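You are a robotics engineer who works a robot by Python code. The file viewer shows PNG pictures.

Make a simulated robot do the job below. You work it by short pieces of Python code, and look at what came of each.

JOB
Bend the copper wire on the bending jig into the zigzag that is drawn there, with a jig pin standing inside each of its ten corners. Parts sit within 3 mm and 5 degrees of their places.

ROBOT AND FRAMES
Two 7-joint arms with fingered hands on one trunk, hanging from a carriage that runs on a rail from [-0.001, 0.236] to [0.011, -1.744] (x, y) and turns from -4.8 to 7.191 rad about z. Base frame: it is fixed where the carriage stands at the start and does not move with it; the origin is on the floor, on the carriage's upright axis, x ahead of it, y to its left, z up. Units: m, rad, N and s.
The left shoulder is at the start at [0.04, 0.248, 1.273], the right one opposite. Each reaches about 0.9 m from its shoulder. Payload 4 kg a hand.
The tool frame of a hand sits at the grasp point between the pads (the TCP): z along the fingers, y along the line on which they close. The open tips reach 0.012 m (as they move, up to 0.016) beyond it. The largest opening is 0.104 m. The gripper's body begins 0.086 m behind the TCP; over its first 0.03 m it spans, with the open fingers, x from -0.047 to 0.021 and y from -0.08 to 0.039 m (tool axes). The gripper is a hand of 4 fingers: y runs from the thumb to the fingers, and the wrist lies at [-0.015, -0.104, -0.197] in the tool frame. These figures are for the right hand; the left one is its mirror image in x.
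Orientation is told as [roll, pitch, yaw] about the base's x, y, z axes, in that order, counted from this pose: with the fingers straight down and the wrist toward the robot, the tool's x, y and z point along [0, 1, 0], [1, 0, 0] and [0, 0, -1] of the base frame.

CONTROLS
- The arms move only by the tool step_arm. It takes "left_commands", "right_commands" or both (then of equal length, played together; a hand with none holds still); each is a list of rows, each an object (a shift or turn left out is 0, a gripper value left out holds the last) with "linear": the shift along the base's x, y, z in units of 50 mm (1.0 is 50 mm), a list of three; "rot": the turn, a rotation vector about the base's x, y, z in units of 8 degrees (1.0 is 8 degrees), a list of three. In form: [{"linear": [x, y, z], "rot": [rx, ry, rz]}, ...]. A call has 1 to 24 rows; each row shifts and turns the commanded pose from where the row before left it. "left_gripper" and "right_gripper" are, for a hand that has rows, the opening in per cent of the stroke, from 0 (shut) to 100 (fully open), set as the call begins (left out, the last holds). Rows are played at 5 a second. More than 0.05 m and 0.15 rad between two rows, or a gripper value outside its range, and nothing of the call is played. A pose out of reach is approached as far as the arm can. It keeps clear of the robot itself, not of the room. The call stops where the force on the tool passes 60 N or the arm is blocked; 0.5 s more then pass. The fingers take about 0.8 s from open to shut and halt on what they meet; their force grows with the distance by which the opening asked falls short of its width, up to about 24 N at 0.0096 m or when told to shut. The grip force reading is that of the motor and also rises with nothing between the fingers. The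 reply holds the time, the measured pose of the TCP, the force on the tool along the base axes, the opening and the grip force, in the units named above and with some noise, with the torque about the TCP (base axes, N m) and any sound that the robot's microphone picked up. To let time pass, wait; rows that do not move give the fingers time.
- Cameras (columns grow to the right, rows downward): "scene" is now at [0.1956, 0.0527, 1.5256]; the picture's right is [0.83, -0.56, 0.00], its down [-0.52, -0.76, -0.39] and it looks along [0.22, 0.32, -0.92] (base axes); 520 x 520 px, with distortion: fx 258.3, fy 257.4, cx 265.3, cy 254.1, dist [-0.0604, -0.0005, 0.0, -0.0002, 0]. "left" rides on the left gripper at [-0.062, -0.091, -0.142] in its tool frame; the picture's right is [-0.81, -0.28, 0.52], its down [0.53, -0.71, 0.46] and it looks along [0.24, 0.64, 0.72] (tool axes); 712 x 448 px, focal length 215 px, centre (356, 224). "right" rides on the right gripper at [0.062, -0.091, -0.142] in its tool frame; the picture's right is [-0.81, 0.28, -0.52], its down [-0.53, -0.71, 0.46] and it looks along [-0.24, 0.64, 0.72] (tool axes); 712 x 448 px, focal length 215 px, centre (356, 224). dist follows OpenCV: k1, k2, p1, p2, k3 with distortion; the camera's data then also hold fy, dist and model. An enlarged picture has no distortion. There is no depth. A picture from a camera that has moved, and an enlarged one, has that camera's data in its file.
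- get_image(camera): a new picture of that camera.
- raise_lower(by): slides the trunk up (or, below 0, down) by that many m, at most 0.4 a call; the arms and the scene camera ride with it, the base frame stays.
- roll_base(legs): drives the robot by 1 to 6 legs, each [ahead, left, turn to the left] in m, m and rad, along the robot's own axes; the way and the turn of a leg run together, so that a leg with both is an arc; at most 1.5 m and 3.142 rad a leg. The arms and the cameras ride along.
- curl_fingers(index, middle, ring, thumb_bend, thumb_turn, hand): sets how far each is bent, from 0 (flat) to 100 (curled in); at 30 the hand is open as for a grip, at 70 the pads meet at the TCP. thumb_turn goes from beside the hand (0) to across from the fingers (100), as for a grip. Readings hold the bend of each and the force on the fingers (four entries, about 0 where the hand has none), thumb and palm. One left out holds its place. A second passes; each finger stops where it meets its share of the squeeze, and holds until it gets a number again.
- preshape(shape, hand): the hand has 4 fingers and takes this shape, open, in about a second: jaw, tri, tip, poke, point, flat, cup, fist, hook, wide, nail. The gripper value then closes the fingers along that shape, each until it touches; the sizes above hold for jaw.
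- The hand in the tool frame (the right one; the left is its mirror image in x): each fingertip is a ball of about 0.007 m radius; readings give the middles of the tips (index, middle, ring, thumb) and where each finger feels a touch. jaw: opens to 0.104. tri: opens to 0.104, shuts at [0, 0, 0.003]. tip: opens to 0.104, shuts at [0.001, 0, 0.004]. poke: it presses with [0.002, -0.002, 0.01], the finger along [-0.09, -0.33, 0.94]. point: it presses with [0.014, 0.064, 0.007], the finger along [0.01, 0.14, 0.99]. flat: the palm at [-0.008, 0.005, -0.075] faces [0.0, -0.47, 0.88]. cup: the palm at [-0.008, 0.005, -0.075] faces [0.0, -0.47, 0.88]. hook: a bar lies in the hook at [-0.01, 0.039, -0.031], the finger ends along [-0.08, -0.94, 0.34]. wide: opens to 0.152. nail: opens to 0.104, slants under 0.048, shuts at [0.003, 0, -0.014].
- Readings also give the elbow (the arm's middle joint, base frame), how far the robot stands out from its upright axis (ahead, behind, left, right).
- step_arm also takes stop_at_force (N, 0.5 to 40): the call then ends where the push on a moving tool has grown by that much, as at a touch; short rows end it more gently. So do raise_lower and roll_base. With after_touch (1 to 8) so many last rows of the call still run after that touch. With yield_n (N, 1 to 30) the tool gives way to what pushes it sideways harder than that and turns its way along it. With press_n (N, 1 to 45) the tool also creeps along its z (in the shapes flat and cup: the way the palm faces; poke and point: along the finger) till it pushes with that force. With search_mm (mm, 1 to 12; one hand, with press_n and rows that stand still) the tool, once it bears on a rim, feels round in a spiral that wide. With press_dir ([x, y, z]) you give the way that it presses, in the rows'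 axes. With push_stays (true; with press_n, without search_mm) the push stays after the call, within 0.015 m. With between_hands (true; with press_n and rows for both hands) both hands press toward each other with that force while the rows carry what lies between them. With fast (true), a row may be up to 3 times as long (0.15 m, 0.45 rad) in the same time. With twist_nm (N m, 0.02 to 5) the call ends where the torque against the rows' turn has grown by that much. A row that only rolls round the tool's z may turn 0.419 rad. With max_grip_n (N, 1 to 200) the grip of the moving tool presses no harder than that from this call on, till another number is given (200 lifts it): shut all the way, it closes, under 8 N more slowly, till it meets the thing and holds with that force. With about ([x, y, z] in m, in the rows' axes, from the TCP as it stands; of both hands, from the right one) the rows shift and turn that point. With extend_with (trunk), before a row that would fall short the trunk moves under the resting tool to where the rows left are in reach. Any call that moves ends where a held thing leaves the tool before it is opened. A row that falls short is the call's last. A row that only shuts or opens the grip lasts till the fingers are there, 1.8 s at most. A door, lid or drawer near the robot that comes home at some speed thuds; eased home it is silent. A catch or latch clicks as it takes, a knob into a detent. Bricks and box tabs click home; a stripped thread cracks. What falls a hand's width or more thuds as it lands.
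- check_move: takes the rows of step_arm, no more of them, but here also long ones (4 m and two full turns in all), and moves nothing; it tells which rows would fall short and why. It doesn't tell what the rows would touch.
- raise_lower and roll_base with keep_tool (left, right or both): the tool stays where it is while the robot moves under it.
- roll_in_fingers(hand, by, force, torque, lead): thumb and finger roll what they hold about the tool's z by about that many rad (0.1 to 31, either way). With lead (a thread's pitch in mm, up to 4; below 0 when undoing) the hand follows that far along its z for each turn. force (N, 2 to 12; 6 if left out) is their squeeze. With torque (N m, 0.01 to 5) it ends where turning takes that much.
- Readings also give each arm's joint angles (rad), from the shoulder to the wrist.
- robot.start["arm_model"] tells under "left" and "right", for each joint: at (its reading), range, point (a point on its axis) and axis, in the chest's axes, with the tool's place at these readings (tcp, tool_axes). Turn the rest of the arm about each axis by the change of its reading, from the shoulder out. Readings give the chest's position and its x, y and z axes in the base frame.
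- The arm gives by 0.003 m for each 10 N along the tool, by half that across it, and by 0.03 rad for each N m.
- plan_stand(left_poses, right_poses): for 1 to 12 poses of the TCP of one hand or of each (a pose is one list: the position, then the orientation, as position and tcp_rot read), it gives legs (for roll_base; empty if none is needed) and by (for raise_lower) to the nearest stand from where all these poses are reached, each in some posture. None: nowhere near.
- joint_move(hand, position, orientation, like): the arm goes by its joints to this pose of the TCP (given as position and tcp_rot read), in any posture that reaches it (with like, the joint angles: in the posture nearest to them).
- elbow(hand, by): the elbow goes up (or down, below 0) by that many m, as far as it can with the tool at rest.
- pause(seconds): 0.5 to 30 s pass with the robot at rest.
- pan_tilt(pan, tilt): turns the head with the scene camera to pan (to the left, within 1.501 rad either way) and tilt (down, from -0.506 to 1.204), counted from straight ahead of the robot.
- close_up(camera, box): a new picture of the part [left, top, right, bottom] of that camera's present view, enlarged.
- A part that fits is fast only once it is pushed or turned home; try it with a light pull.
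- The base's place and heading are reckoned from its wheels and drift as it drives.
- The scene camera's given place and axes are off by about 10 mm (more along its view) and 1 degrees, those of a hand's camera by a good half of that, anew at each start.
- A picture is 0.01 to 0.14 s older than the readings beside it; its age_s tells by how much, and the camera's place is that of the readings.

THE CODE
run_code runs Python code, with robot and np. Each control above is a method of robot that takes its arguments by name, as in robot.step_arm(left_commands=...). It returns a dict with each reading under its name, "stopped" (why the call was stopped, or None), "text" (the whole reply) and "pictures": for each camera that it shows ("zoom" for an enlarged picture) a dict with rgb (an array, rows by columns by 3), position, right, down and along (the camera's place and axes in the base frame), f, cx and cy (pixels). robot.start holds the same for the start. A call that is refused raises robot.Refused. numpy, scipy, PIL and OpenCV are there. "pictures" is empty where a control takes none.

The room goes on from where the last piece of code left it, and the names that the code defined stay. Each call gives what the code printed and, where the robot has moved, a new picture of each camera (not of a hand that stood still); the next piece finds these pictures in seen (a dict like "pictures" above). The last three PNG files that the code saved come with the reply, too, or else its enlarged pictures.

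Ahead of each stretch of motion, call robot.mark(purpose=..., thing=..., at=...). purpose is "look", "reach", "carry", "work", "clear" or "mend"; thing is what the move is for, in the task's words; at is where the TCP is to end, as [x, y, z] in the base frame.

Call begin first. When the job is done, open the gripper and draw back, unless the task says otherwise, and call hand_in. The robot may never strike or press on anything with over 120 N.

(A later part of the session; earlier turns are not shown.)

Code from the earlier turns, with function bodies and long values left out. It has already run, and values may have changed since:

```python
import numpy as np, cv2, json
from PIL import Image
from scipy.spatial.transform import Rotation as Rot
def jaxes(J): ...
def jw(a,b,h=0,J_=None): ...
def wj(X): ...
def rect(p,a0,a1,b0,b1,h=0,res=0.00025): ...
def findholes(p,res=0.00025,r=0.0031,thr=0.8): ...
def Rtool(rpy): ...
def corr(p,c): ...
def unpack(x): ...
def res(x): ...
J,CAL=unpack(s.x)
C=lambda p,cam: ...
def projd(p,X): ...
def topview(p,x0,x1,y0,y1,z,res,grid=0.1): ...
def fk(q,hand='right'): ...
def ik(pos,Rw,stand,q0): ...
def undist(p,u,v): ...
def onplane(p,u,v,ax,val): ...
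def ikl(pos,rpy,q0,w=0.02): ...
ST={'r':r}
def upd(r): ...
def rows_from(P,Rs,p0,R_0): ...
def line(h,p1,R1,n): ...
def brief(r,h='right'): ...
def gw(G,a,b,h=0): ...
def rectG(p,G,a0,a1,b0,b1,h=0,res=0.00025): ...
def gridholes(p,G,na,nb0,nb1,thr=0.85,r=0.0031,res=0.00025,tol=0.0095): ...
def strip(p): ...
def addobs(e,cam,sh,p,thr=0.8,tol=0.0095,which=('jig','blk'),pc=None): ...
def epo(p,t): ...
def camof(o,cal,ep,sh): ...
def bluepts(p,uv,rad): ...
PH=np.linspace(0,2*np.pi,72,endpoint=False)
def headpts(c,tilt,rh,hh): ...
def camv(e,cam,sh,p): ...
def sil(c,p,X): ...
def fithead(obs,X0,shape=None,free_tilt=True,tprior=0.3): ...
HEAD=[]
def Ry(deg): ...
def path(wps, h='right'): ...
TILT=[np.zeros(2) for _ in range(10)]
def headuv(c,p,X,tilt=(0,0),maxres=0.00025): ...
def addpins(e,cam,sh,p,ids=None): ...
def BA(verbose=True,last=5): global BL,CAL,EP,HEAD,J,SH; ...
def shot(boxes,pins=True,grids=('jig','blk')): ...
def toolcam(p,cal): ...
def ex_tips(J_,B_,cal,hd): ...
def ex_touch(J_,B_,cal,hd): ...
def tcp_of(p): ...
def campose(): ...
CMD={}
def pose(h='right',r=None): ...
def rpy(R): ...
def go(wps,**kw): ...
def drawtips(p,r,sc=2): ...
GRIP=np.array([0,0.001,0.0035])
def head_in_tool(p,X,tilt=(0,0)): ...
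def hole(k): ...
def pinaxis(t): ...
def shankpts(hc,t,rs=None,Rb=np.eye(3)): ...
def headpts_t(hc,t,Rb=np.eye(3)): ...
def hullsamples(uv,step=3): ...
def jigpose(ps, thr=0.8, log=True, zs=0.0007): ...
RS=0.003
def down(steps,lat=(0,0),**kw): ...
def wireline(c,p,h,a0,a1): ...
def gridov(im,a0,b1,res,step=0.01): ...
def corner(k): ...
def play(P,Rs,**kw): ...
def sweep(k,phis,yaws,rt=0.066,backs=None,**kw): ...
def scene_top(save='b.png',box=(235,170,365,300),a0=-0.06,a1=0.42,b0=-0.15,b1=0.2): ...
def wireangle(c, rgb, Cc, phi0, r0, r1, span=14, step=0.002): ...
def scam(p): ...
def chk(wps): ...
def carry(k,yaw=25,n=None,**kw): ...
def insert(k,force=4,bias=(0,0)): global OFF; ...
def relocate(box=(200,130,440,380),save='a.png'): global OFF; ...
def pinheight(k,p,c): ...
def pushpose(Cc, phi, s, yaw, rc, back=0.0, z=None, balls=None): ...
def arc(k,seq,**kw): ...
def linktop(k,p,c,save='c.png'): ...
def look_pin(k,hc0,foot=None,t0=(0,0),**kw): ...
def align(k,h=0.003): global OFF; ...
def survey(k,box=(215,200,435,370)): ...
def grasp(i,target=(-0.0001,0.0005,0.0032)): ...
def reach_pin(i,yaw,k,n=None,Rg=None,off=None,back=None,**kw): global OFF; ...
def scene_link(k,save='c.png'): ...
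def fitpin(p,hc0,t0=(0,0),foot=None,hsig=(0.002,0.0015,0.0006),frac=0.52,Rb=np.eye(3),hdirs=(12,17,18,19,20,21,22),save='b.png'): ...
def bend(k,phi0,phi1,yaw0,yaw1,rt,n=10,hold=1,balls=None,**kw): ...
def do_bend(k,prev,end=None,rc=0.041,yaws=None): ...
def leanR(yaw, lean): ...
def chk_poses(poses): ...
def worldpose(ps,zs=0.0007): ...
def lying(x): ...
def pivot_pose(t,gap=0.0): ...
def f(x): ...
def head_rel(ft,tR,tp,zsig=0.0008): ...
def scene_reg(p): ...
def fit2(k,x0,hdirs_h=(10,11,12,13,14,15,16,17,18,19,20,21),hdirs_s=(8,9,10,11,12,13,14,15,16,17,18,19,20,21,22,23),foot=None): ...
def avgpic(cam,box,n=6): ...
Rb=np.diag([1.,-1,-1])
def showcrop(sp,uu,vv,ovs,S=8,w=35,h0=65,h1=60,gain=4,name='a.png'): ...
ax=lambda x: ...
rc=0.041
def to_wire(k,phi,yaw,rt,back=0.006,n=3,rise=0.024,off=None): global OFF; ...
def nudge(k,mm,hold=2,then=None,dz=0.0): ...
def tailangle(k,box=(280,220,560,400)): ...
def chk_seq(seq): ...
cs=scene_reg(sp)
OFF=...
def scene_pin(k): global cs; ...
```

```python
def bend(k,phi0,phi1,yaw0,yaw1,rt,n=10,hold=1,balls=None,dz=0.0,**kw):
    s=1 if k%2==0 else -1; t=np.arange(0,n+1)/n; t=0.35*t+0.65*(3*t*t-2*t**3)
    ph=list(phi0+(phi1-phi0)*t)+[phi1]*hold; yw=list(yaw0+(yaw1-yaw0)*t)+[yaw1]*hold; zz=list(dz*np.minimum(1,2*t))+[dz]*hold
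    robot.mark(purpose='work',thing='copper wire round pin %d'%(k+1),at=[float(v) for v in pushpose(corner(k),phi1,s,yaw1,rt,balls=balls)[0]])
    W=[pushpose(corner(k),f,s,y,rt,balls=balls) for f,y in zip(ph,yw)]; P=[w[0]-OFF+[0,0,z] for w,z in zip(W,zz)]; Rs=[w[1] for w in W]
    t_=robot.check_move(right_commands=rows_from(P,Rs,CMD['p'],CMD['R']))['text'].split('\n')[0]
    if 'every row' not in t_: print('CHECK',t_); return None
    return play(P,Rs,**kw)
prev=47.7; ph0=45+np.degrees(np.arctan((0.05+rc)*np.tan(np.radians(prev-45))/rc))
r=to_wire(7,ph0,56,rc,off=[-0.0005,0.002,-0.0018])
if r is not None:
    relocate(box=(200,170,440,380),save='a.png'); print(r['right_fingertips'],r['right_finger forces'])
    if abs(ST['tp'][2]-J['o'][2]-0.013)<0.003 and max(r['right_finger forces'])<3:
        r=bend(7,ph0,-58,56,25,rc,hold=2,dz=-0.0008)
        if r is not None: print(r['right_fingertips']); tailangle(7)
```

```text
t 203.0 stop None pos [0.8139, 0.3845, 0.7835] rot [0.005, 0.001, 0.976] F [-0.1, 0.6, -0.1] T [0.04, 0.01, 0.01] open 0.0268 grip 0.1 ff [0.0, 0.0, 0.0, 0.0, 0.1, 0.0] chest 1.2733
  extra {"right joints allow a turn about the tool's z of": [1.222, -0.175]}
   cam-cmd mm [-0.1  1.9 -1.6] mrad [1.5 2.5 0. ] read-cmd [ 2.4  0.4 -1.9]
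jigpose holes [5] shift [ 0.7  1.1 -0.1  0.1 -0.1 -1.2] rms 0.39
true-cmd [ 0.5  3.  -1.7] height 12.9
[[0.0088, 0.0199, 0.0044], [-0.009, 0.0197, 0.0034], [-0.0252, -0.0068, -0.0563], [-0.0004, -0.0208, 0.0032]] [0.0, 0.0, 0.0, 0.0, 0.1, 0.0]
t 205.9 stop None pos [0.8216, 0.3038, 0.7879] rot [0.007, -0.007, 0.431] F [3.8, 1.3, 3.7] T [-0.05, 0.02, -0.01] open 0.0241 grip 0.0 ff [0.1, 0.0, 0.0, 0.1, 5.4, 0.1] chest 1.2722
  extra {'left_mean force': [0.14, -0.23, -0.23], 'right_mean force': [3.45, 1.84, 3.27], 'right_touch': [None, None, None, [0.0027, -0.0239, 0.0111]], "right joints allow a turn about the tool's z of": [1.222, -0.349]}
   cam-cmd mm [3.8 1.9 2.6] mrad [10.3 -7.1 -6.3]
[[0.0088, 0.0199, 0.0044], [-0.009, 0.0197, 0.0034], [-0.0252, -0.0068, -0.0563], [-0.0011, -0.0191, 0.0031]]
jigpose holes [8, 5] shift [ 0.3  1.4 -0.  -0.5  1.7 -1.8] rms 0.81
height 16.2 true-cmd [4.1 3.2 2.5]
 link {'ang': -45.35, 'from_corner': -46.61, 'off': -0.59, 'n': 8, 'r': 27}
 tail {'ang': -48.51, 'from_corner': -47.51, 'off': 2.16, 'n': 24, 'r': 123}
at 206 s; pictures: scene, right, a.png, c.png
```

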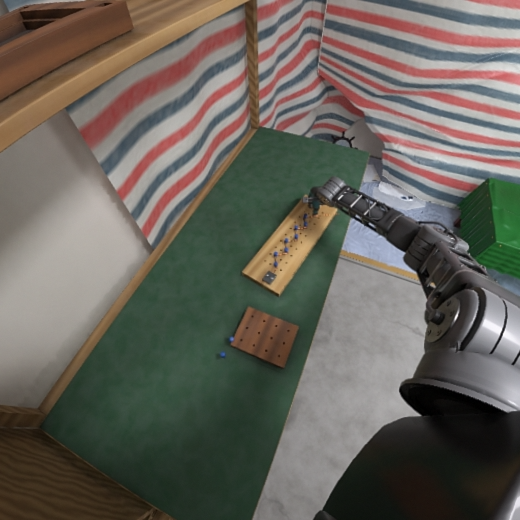

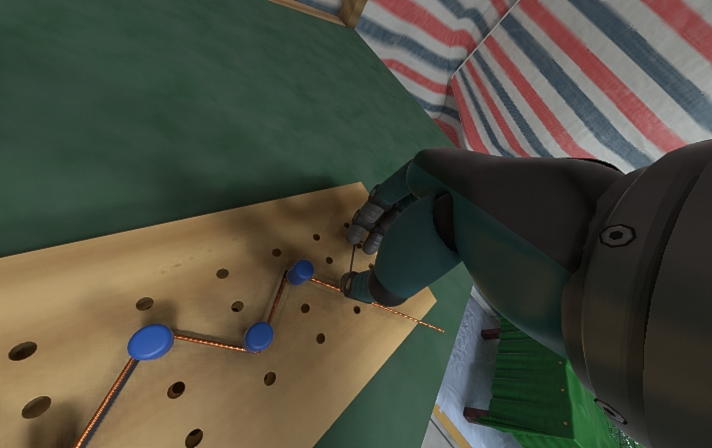

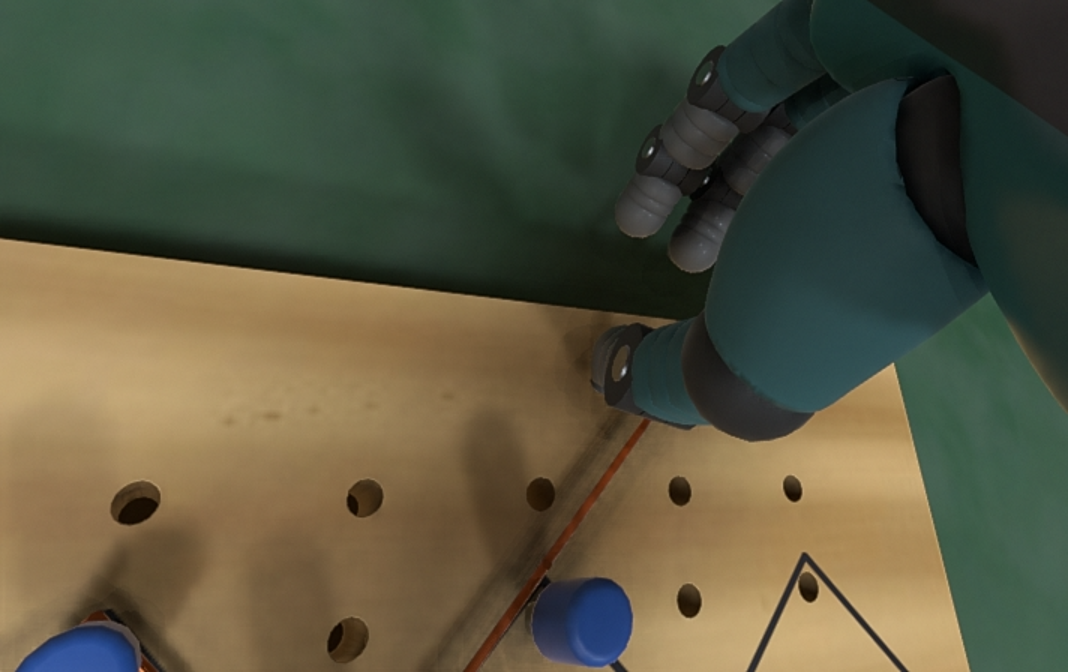

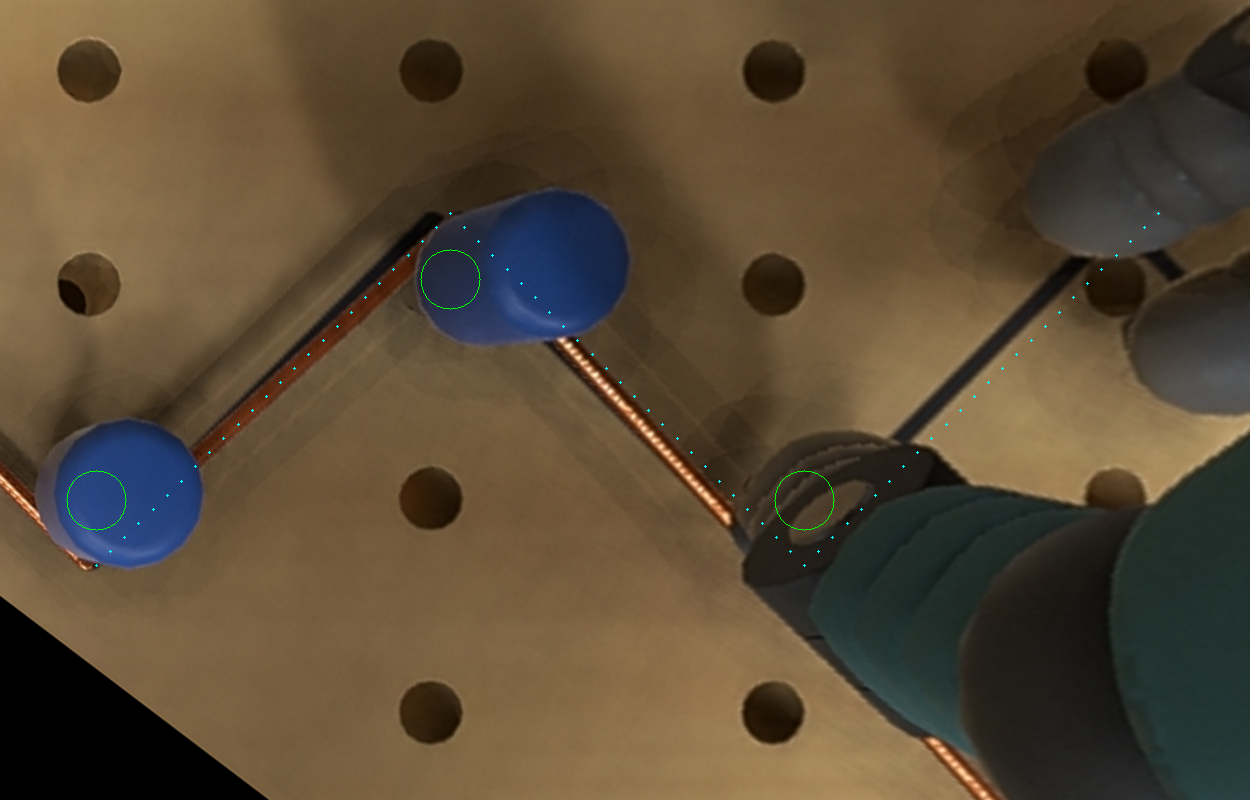

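```python
print(TILT[5],TILT[4])
r=reach_pin(5,55,8,off=[-0.001,0.0018,-0.0013])
if r is not None: scene_link(7)
```

```text
[0. 0.] [-0.01745329 -0.2146755 ]
t 211.3 stop None pos [0.1939, 0.373, 0.7847] rot [0.004, 0.002, 0.953] F [0.1, 0.2, -1.0] T [0.0, 0.0, -0.03] open 0.0309 grip 0.0 ff [0.0, 0.0, 0.1, 0.0, 0.0, 0.1] chest 1.2719
  extra {"right joints allow a turn about the tool's z of": [1.047, -4.887]}
   cam-cmd mm [-1.6  0.1 -1.2] mrad [ 1.6  3.2 -7.3] read-cmd [-0.6 -0.7 -2. ]
head in tool [array([-0. ,  2.4,  3.6]), array([0.5, 1.6, 2.4]), array([194.3, 375.8, 781.9])]
scene holes 21 [-0.  -0.1] link {'ang': -50.9, 'from_corner': -53.17, 'off': -1.28, 'n': 13, 'r': 32} tail {'ang': -50.71, 'from_corner': -51.77, 'off': -1.38, 'n': 22, 'r': 74}
at 211 s; pictures: scene, right, a.png, c.png
```

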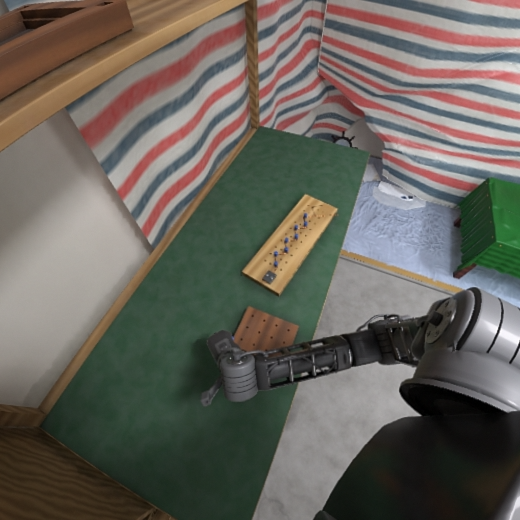

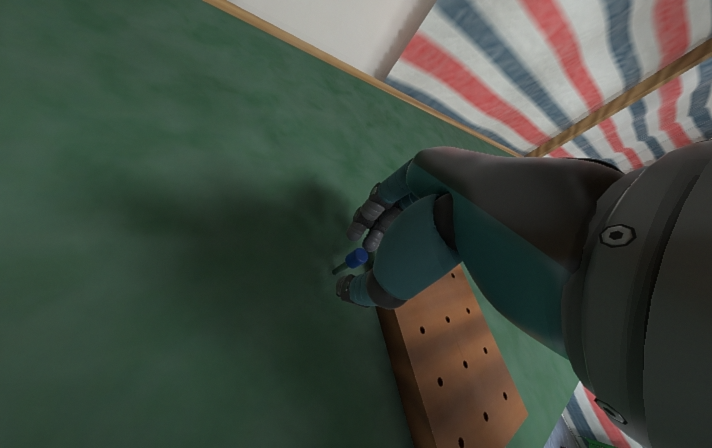

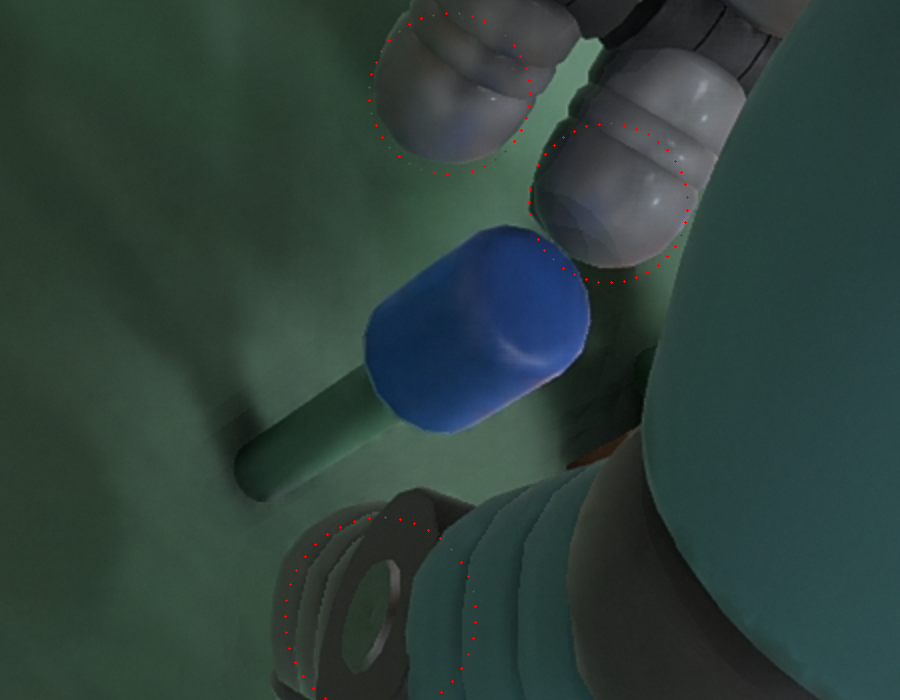

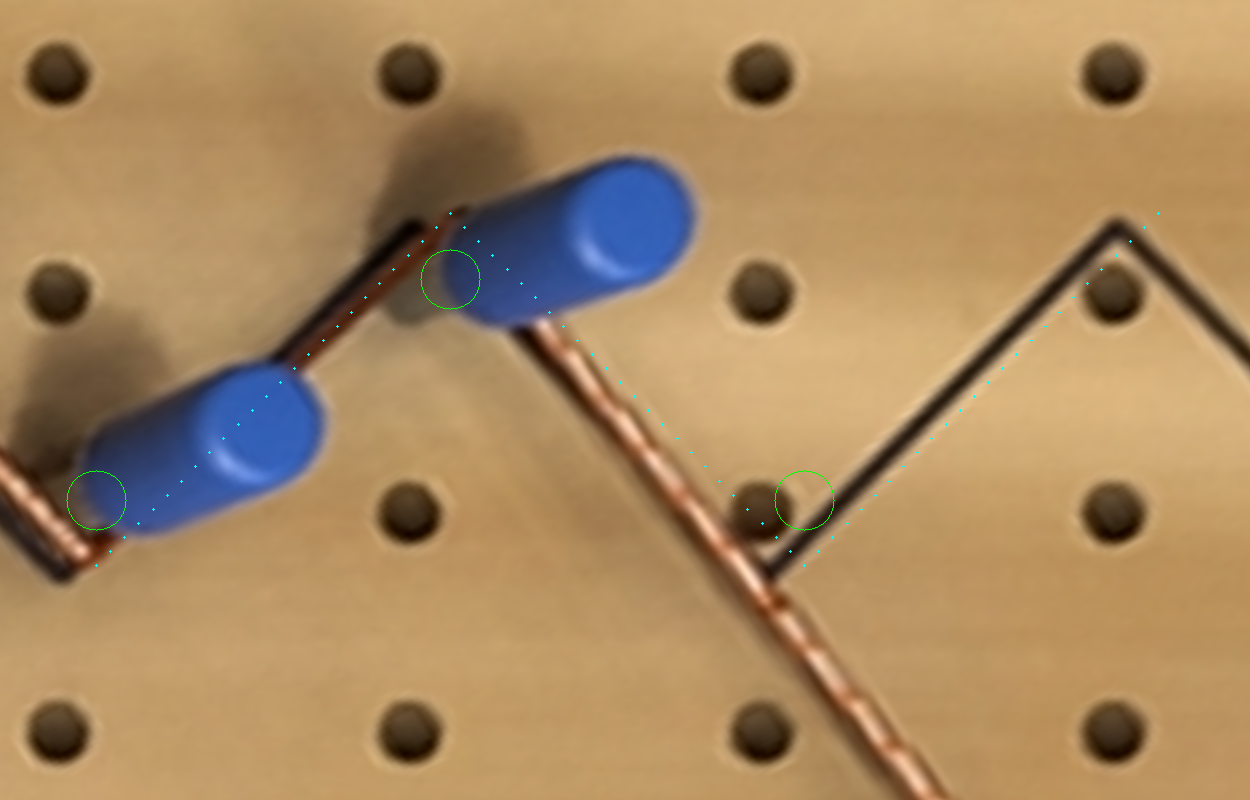

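```python
if grasp(5):
    OFF=np.array([0.0008,0.002,-0.0015]); e=carry(8,n=16)
```

```text
correction [ 0.3  1.5 -0.2]
t 212.8 stop None pos [0.1969, 0.3751, 0.7865] rot [0.004, 0.0, 0.953] F [0.3, 0.2, -0.7] T [-0.01, -0.01, 0.02] open 0.0031 grip 5.1 ff [1.8, 2.2, 0.0, 0.0, 2.8, 0.0] chest 1.2717
  extra {'left_mean force': [0.18, -0.08, 0.14], 'right_mean force': [0.36, 0.06, 0.19], 'right_touch': [[0.0037, 0.0036, 0.0042], [-0.0053, 0.0055, 0.0042], None, [-0.0014, -0.0058, 0.0034]], "right joints allow a turn about the tool's z of": [1.047, -4.887]}
   cam-cmd mm [-0.4  1.6 -0.1] mrad [ 2.   2.4 -7.9] read-cmd [ 1.8 -0.1 -0.4]
touch [[0.0037, 0.0036, 0.0042], [-0.0053, 0.0055, 0.0042], None, [-0.0014, -0.0058, 0.0034]] ok True
t 217.8 stop None pos [0.8059, 0.295, 0.8224] rot [0.002, -0.002, 0.431] F [-0.4, -0.5, 0.0] T [-0.02, -0.03, -0.01] open 0.0026 grip 7.2 ff [3.3, 6.5, 0.1, 0.0, 6.7, 0.1] chest 1.2715
  extra {'right_touch': [[0.0036, 0.0046, 0.0039], [-0.0067, 0.0064, 0.0039], None, [-0.0012, -0.0045, 0.0032]], "right joints allow a turn about the tool's z of": [1.571, -1.396]}
   cam-cmd mm [-0.9  1.1 -1. ] mrad [ 1.1 -2.1 -5.9] read-cmd [ 0.7 -0.1 -2.1]
touch [[0.0036, 0.0046, 0.0039], [-0.0067, 0.0064, 0.0039], None, [-0.0012, -0.0045, 0.0032]]
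jigpose holes [7] shift [ 1.   1.  -0.1 -0.  -0.1  0.6] rms 0.35
pin head [-0.3   0.4   3.15] tilt [ 0.5 -2.3] tip [ 3.000e-02 -1.210e+00  4.312e+01] median res 0.08
tip-hole world mm [-1.74 -0.41  9.5 ] axis deg [-2.2 -0.5] true-cmd [ 0.1  2.  -1.1]
at 218 s; pictures: scene, right, b.png
```

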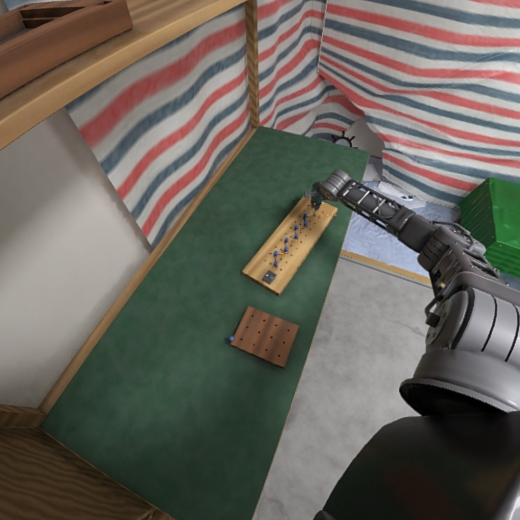

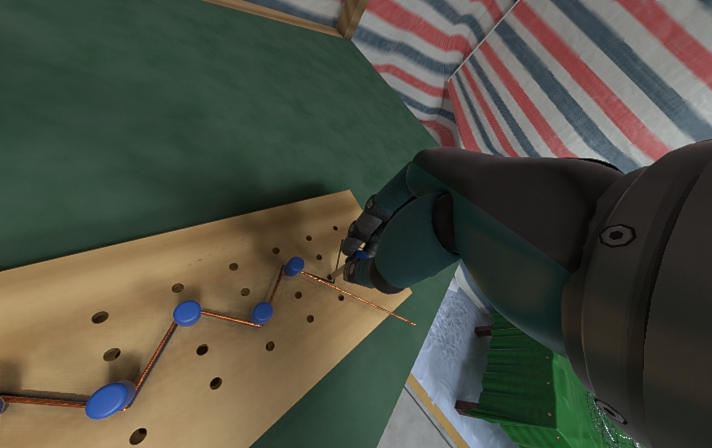

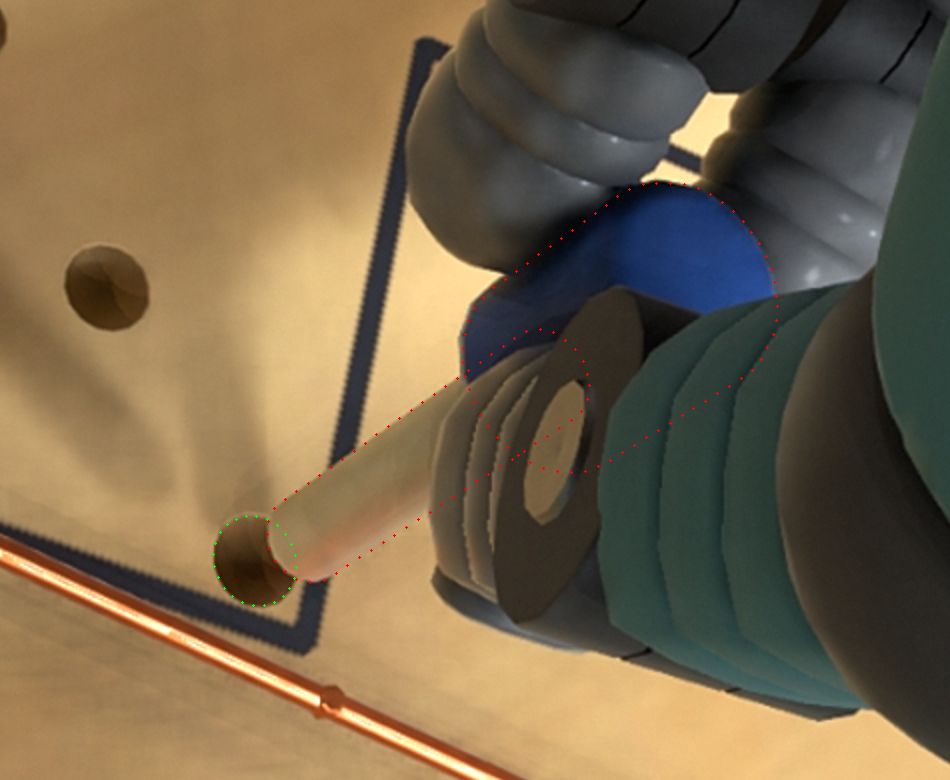

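```python
d=insert(8,bias=(0.0002,-0.0001))
if d<15:
    e=look_pin(8,ST['hc'],t0=(ST['axv'][0],ST['axv'][1])); scene_pin(8)
```

```text
t 220.5 stop stopped in row 11 (right hand): the force on the tool changed by as much as was asked; the commanded pose now lies on the row's line, as far along as the tool got pos [0.8069, 0.2946, 0.7929] rot [-0.006, -0.039, 0.432] F [-2.5, 0.3, 0.6] T [-0.01, 0.04, 0.0] open 0.0023 grip 10.0 ff [4.9, 7.7, 0.0, 0.0, 9.8, 0.0] chest 1.2715
  extra {'right_touch': [[0.004, 0.0034, 0.0041], [-0.0063, 0.0051, 0.0044], None, [-0.0011, -0.0055, 0.0029]], "right joints allow a turn about the tool's z of": [1.396, -0.524], 'stopped in row 11 (right hand)': "the force on the tool changed by as much as was asked; the commanded pose now lies on the row's line, as far along as the tool got"}
   cam-cmd mm [0.6 0.9 6.2] mrad [ 1.5 -0.8 -5.2]
depth mm 20.9 touch [[0.004, 0.0034, 0.0041], [-0.0063, 0.0051, 0.0044], None, [-0.0011, -0.0055, 0.0029]]
at 221 s; pictures: scene, right, a.png
```

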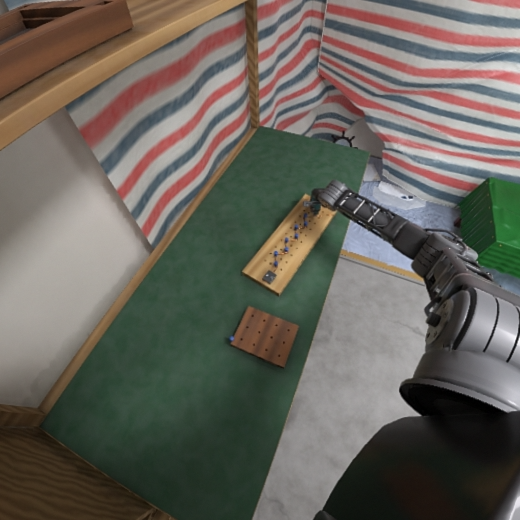

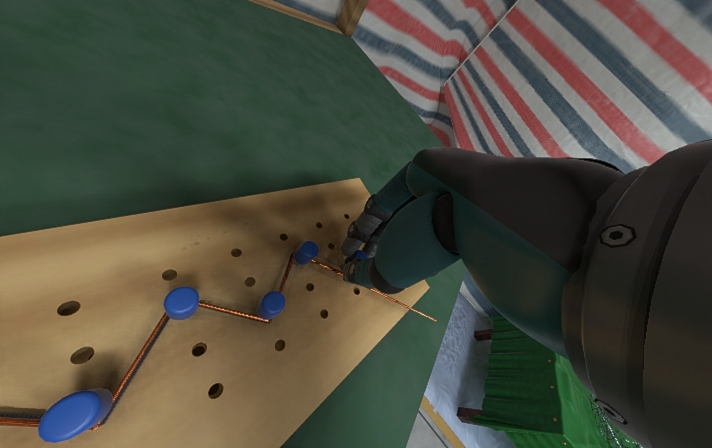

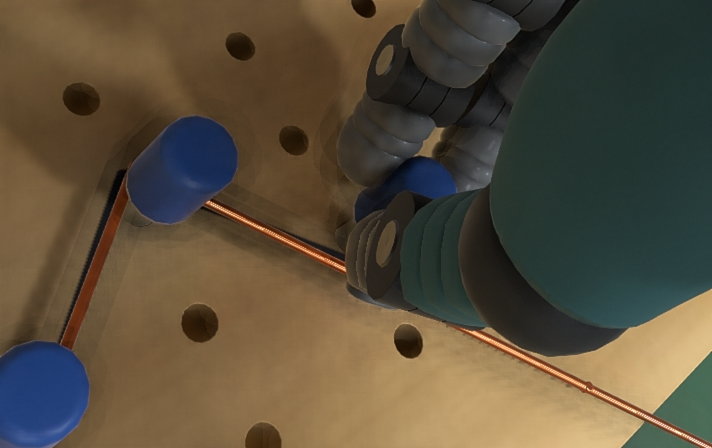

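```python
OFF=np.array([0.0002,0.0014,-0.002])
do_bend(8,-50.8,end=50)
```

```text
t 223.7 stop None pos [0.7921, 0.2315, 0.7843] rot [0.005, 0.0, 0.243] F [0.2, 0.4, -0.3] T [0.02, -0.01, 0.0] open 0.025 grip 0.0 ff [0.1, 0.1, 0.0, 0.1, 0.0, 0.0] chest 1.2715
  extra {"right joints allow a turn about the tool's z of": [1.745, -0.698]}
   cam-cmd mm [-1.7  0.3 -1.1] mrad [ 4.9 -0.  -6.4] read-cmd [ 1.4 -0.9 -1.3]
jigpose holes [9] shift [ 1.4  1.1 -0.  -0.   0.1 -0.7] rms 0.5
true-cmd [-0.3  1.4 -1.1] height 13.7
t 226.6 stop None pos [0.8393, 0.2864, 0.7843] rot [-0.005, -0.006, 0.866] F [1.7, -2.7, 2.5] T [0.02, 0.0, -0.08] open 0.0241 grip 0.0 ff [3.2, 0.0, 0.0, 0.0, 0.1, 0.0] chest 1.2709
  extra {'right_touch': [[0.0136, 0.0253, 0.0088], None, None, None], "right joints allow a turn about the tool's z of": [0.0, -0.524]}
   cam-cmd mm [ 1.9 -0.9 -0.9] mrad [ 2.1 -6.8 -8.1]
jigpose holes [7] shift [ 0.5  0.7  0.6  0.2 -1.3  0.7] rms 0.57
true-cmd [ 2.4 -0.1 -0.3] height 13.6
link hand {'ang': 45.95, 'from_corner': 46.13, 'off': 0.12, 'n': 10, 'r': 37}
previous {'ang': -40.74, 'from_corner': -43.66, 'off': -1.28, 'n': 16, 'r': 25}
at 227 s; pictures: scene, right, a.png, c.png
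```

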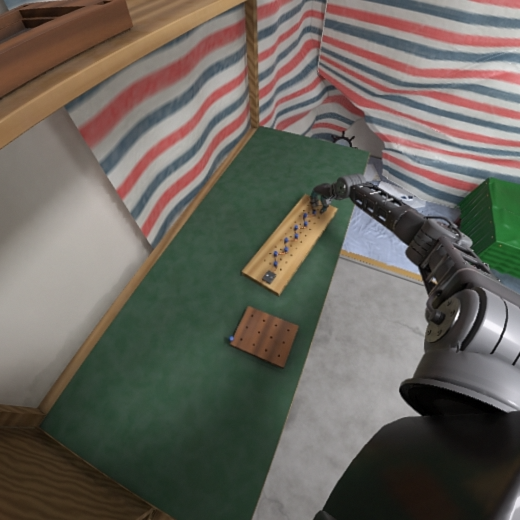

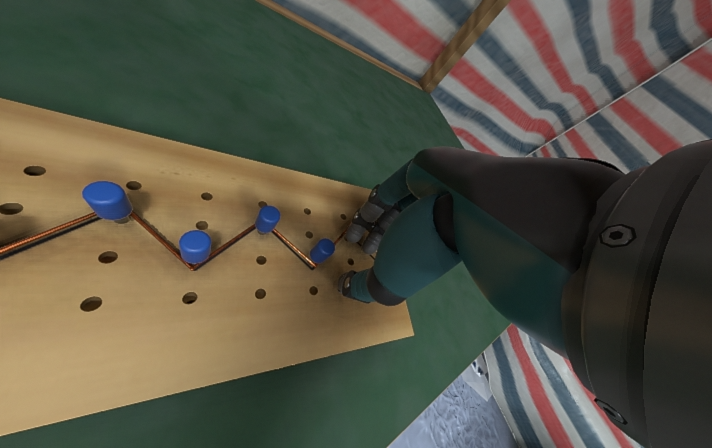

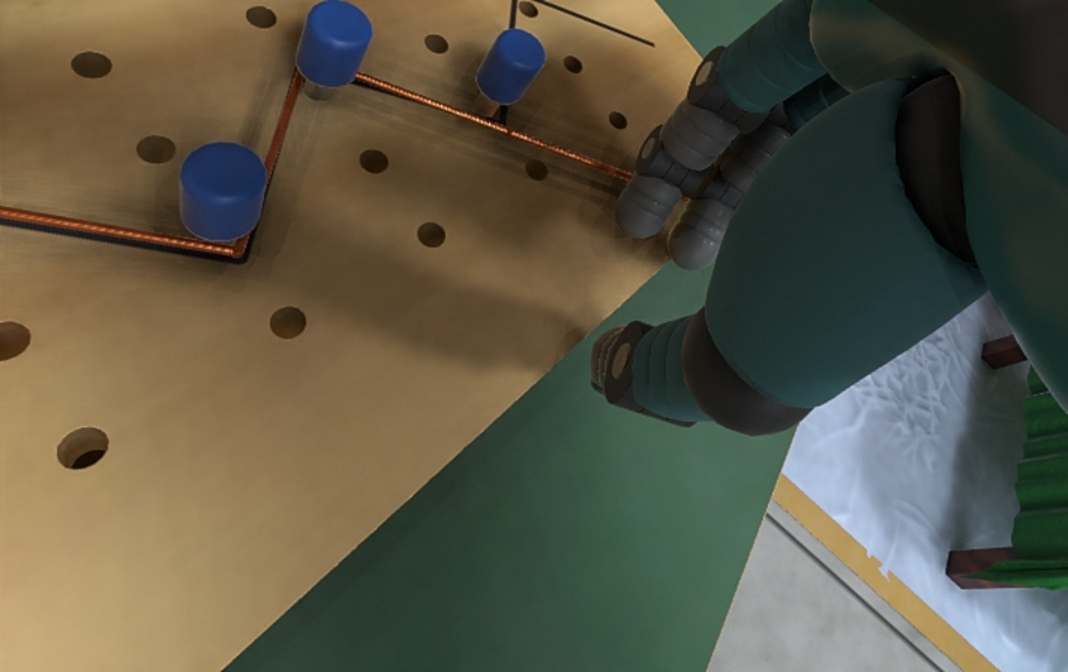

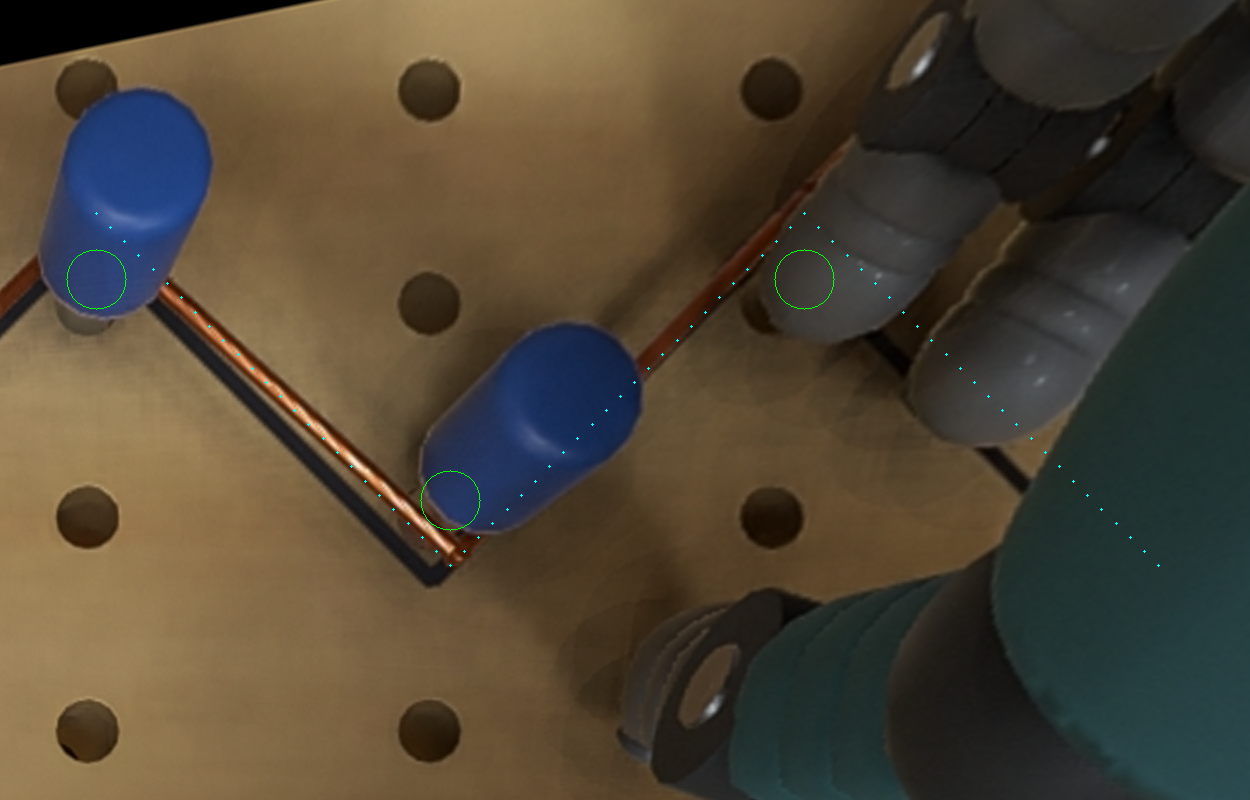

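```python
u,v=projd(scam(robot.get_image(camera='scene')['pictures']['scene']),HEAD[4]-[0,0,0.015])[0]
sp=avgpic('scene',[int(u-22),int(v-22),int(u+22),int(v+22)],4); cs=scam(sp)
uu,vv=projd(cs,HEAD[4]-[0,0,0.012])[0].astype(int)
t4=np.radians([1,-12.3]); print((Rb@pinaxis(t4))[:,2])
showcrop(sp,uu,vv,[(shankpts(HEAD[4],t4,RS,Rb),(255,0,0)),(headpts_t(HEAD[4],t4,Rb),(255,0,0))],gain=2.0,h0=55,h1=55,w=55,S=6)
Image.fromarray(sp['rgb']).resize((900,900),Image.BICUBIC).save('b.png')
```

```text
[ 0.01731866  0.21301954 -0.97689444]
at 227 s; pictures: a.png, b.png
```

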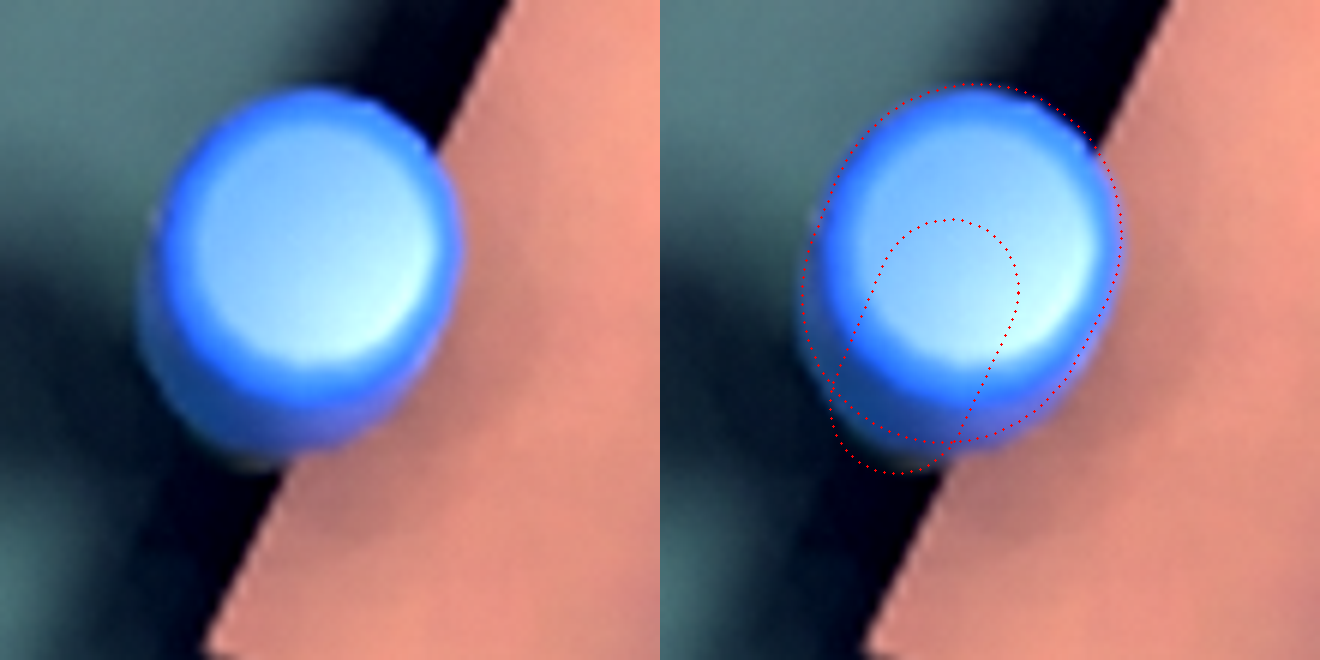

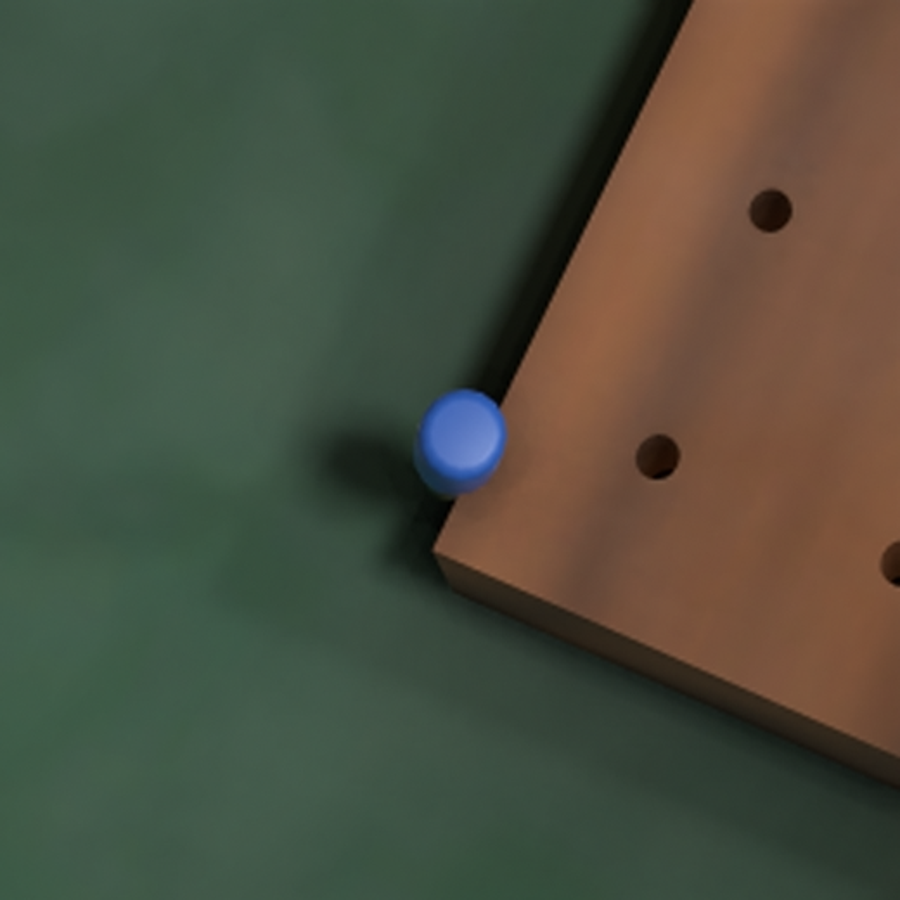

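```python
a4=(Rb@pinaxis(t4))[:,2]; rv=np.cross([0,0,-1.],a4); rv=rv/np.linalg.norm(rv)*np.arccos(-a4[2])
for yaw in (10,20,30):
    Rg=Rot.from_rotvec(rv).as_matrix()@Ry(yaw); tg=HEAD[4]-Rg@GRIP
    tips=np.array([[0.0089,0.02,0.0045],[-0.0089,0.0213,0.0032],[0,-0.0225,0.0035],[-0.008,-0.026,0.0125],[-0.008,-0.016,0.0125]])@Rg.T+tg
    print(yaw,np.round(tips,4).tolist()); print(chk_seq([(CMD['p']+[0,-0.005,0.04],CMD['R']),(tg-0.042*Rg[:,2],Rg),(tg,Rg)])[:200].split('\n')[0])
lp=robot.get_image(camera='left')['pictures']['left']; Image.fromarray(lp['rgb']).resize((1424,896),Image.BICUBIC).save('a.png')
R9=Ry(25)
poses=[list(map(float,np.r_[pushpose(corner(9),f_,-1,25,0.041)[0],0,0,np.radians(25)])) for f_ in (52,30,10,-10,-30,-56)]
print(robot.plan_stand(right_poses=poses)['text'])
```

```text
10 [[0.2607, 0.3857, 0.7836], [0.2651, 0.3685, 0.7813], [0.2204, 0.3698, 0.7805], [0.2185, 0.3635, 0.7698], [0.2283, 0.3651, 0.7704]]
every row is in reach
20 [[0.2583, 0.3885, 0.7842], [0.2656, 0.3723, 0.7821], [0.2215, 0.366, 0.7796], [0.2211, 0.3594, 0.769], [0.2305, 0.3627, 0.7699]]
every row is in reach
30 [[0.2555, 0.3908, 0.7846], [0.2655, 0.3761, 0.7829], [0.2232, 0.3623, 0.7789], [0.2243, 0.3558, 0.7682], [0.233, 0.3606, 0.7695]]
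every row is in reach
legs: [[0.2125, 0.0454, 0.0]]
by: -0.3
at 227 s; pictures: scene, a.png
```

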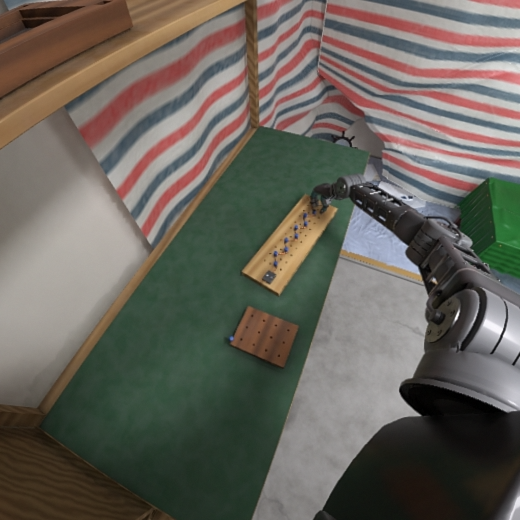

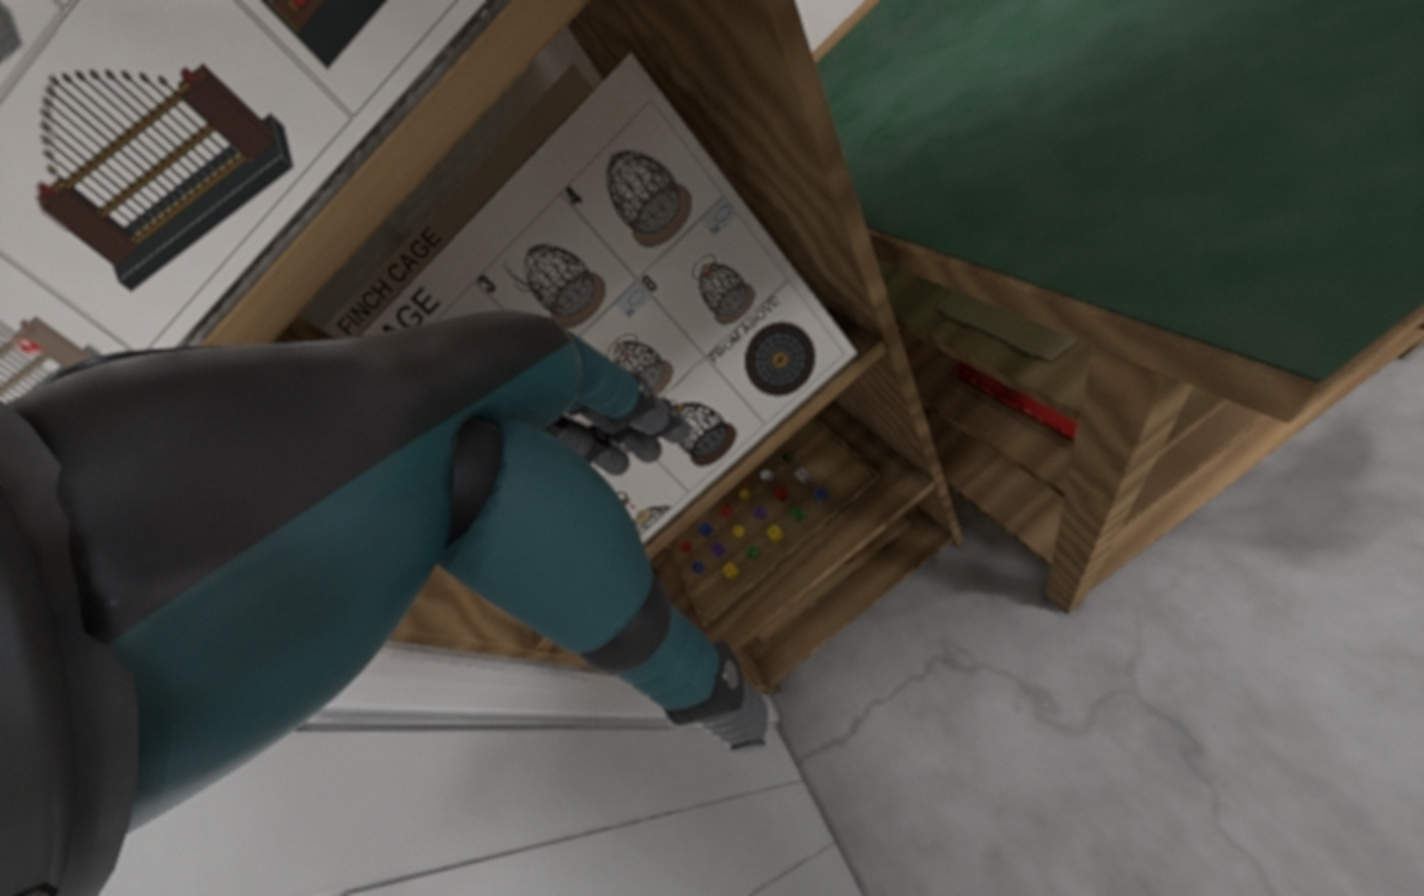

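```python
Rg=Rot.from_rotvec(rv).as_matrix()@Ry(15)
r=reach_pin(4,15,9,Rg=Rg,off=[-0.0012,0.001,-0.0014])
if r is not None: scene_link(8)
```

```text
t 231.5 stop None pos [0.2439, 0.3709, 0.7852] rot [0.204, -0.072, 0.25] F [0.3, 0.6, 0.0] T [0.02, 0.01, -0.03] open 0.0306 grip 0.1 ff [0.0, 0.0, 0.0, 0.1, 0.0, 0.0] chest 1.2715
  extra {"right joints allow a turn about the tool's z of": [0.873, -2.443]}
   cam-cmd mm [-1.   0.9 -1.6] mrad [ 1.3  0.7 -4.4] read-cmd [ 0.2 -0.9 -1.3]
head in tool None
scene holes 21 [-0.3 -0.1] link {'ang': 45.35, 'from_corner': 46.9, 'off': 1.05, 'n': 10, 'r': 39} tail {'ang': 46.09, 'from_corner': 46.37, 'off': 0.37, 'n': 25, 'r': 76}
at 232 s; pictures: scene, right, a.png, c.png
```

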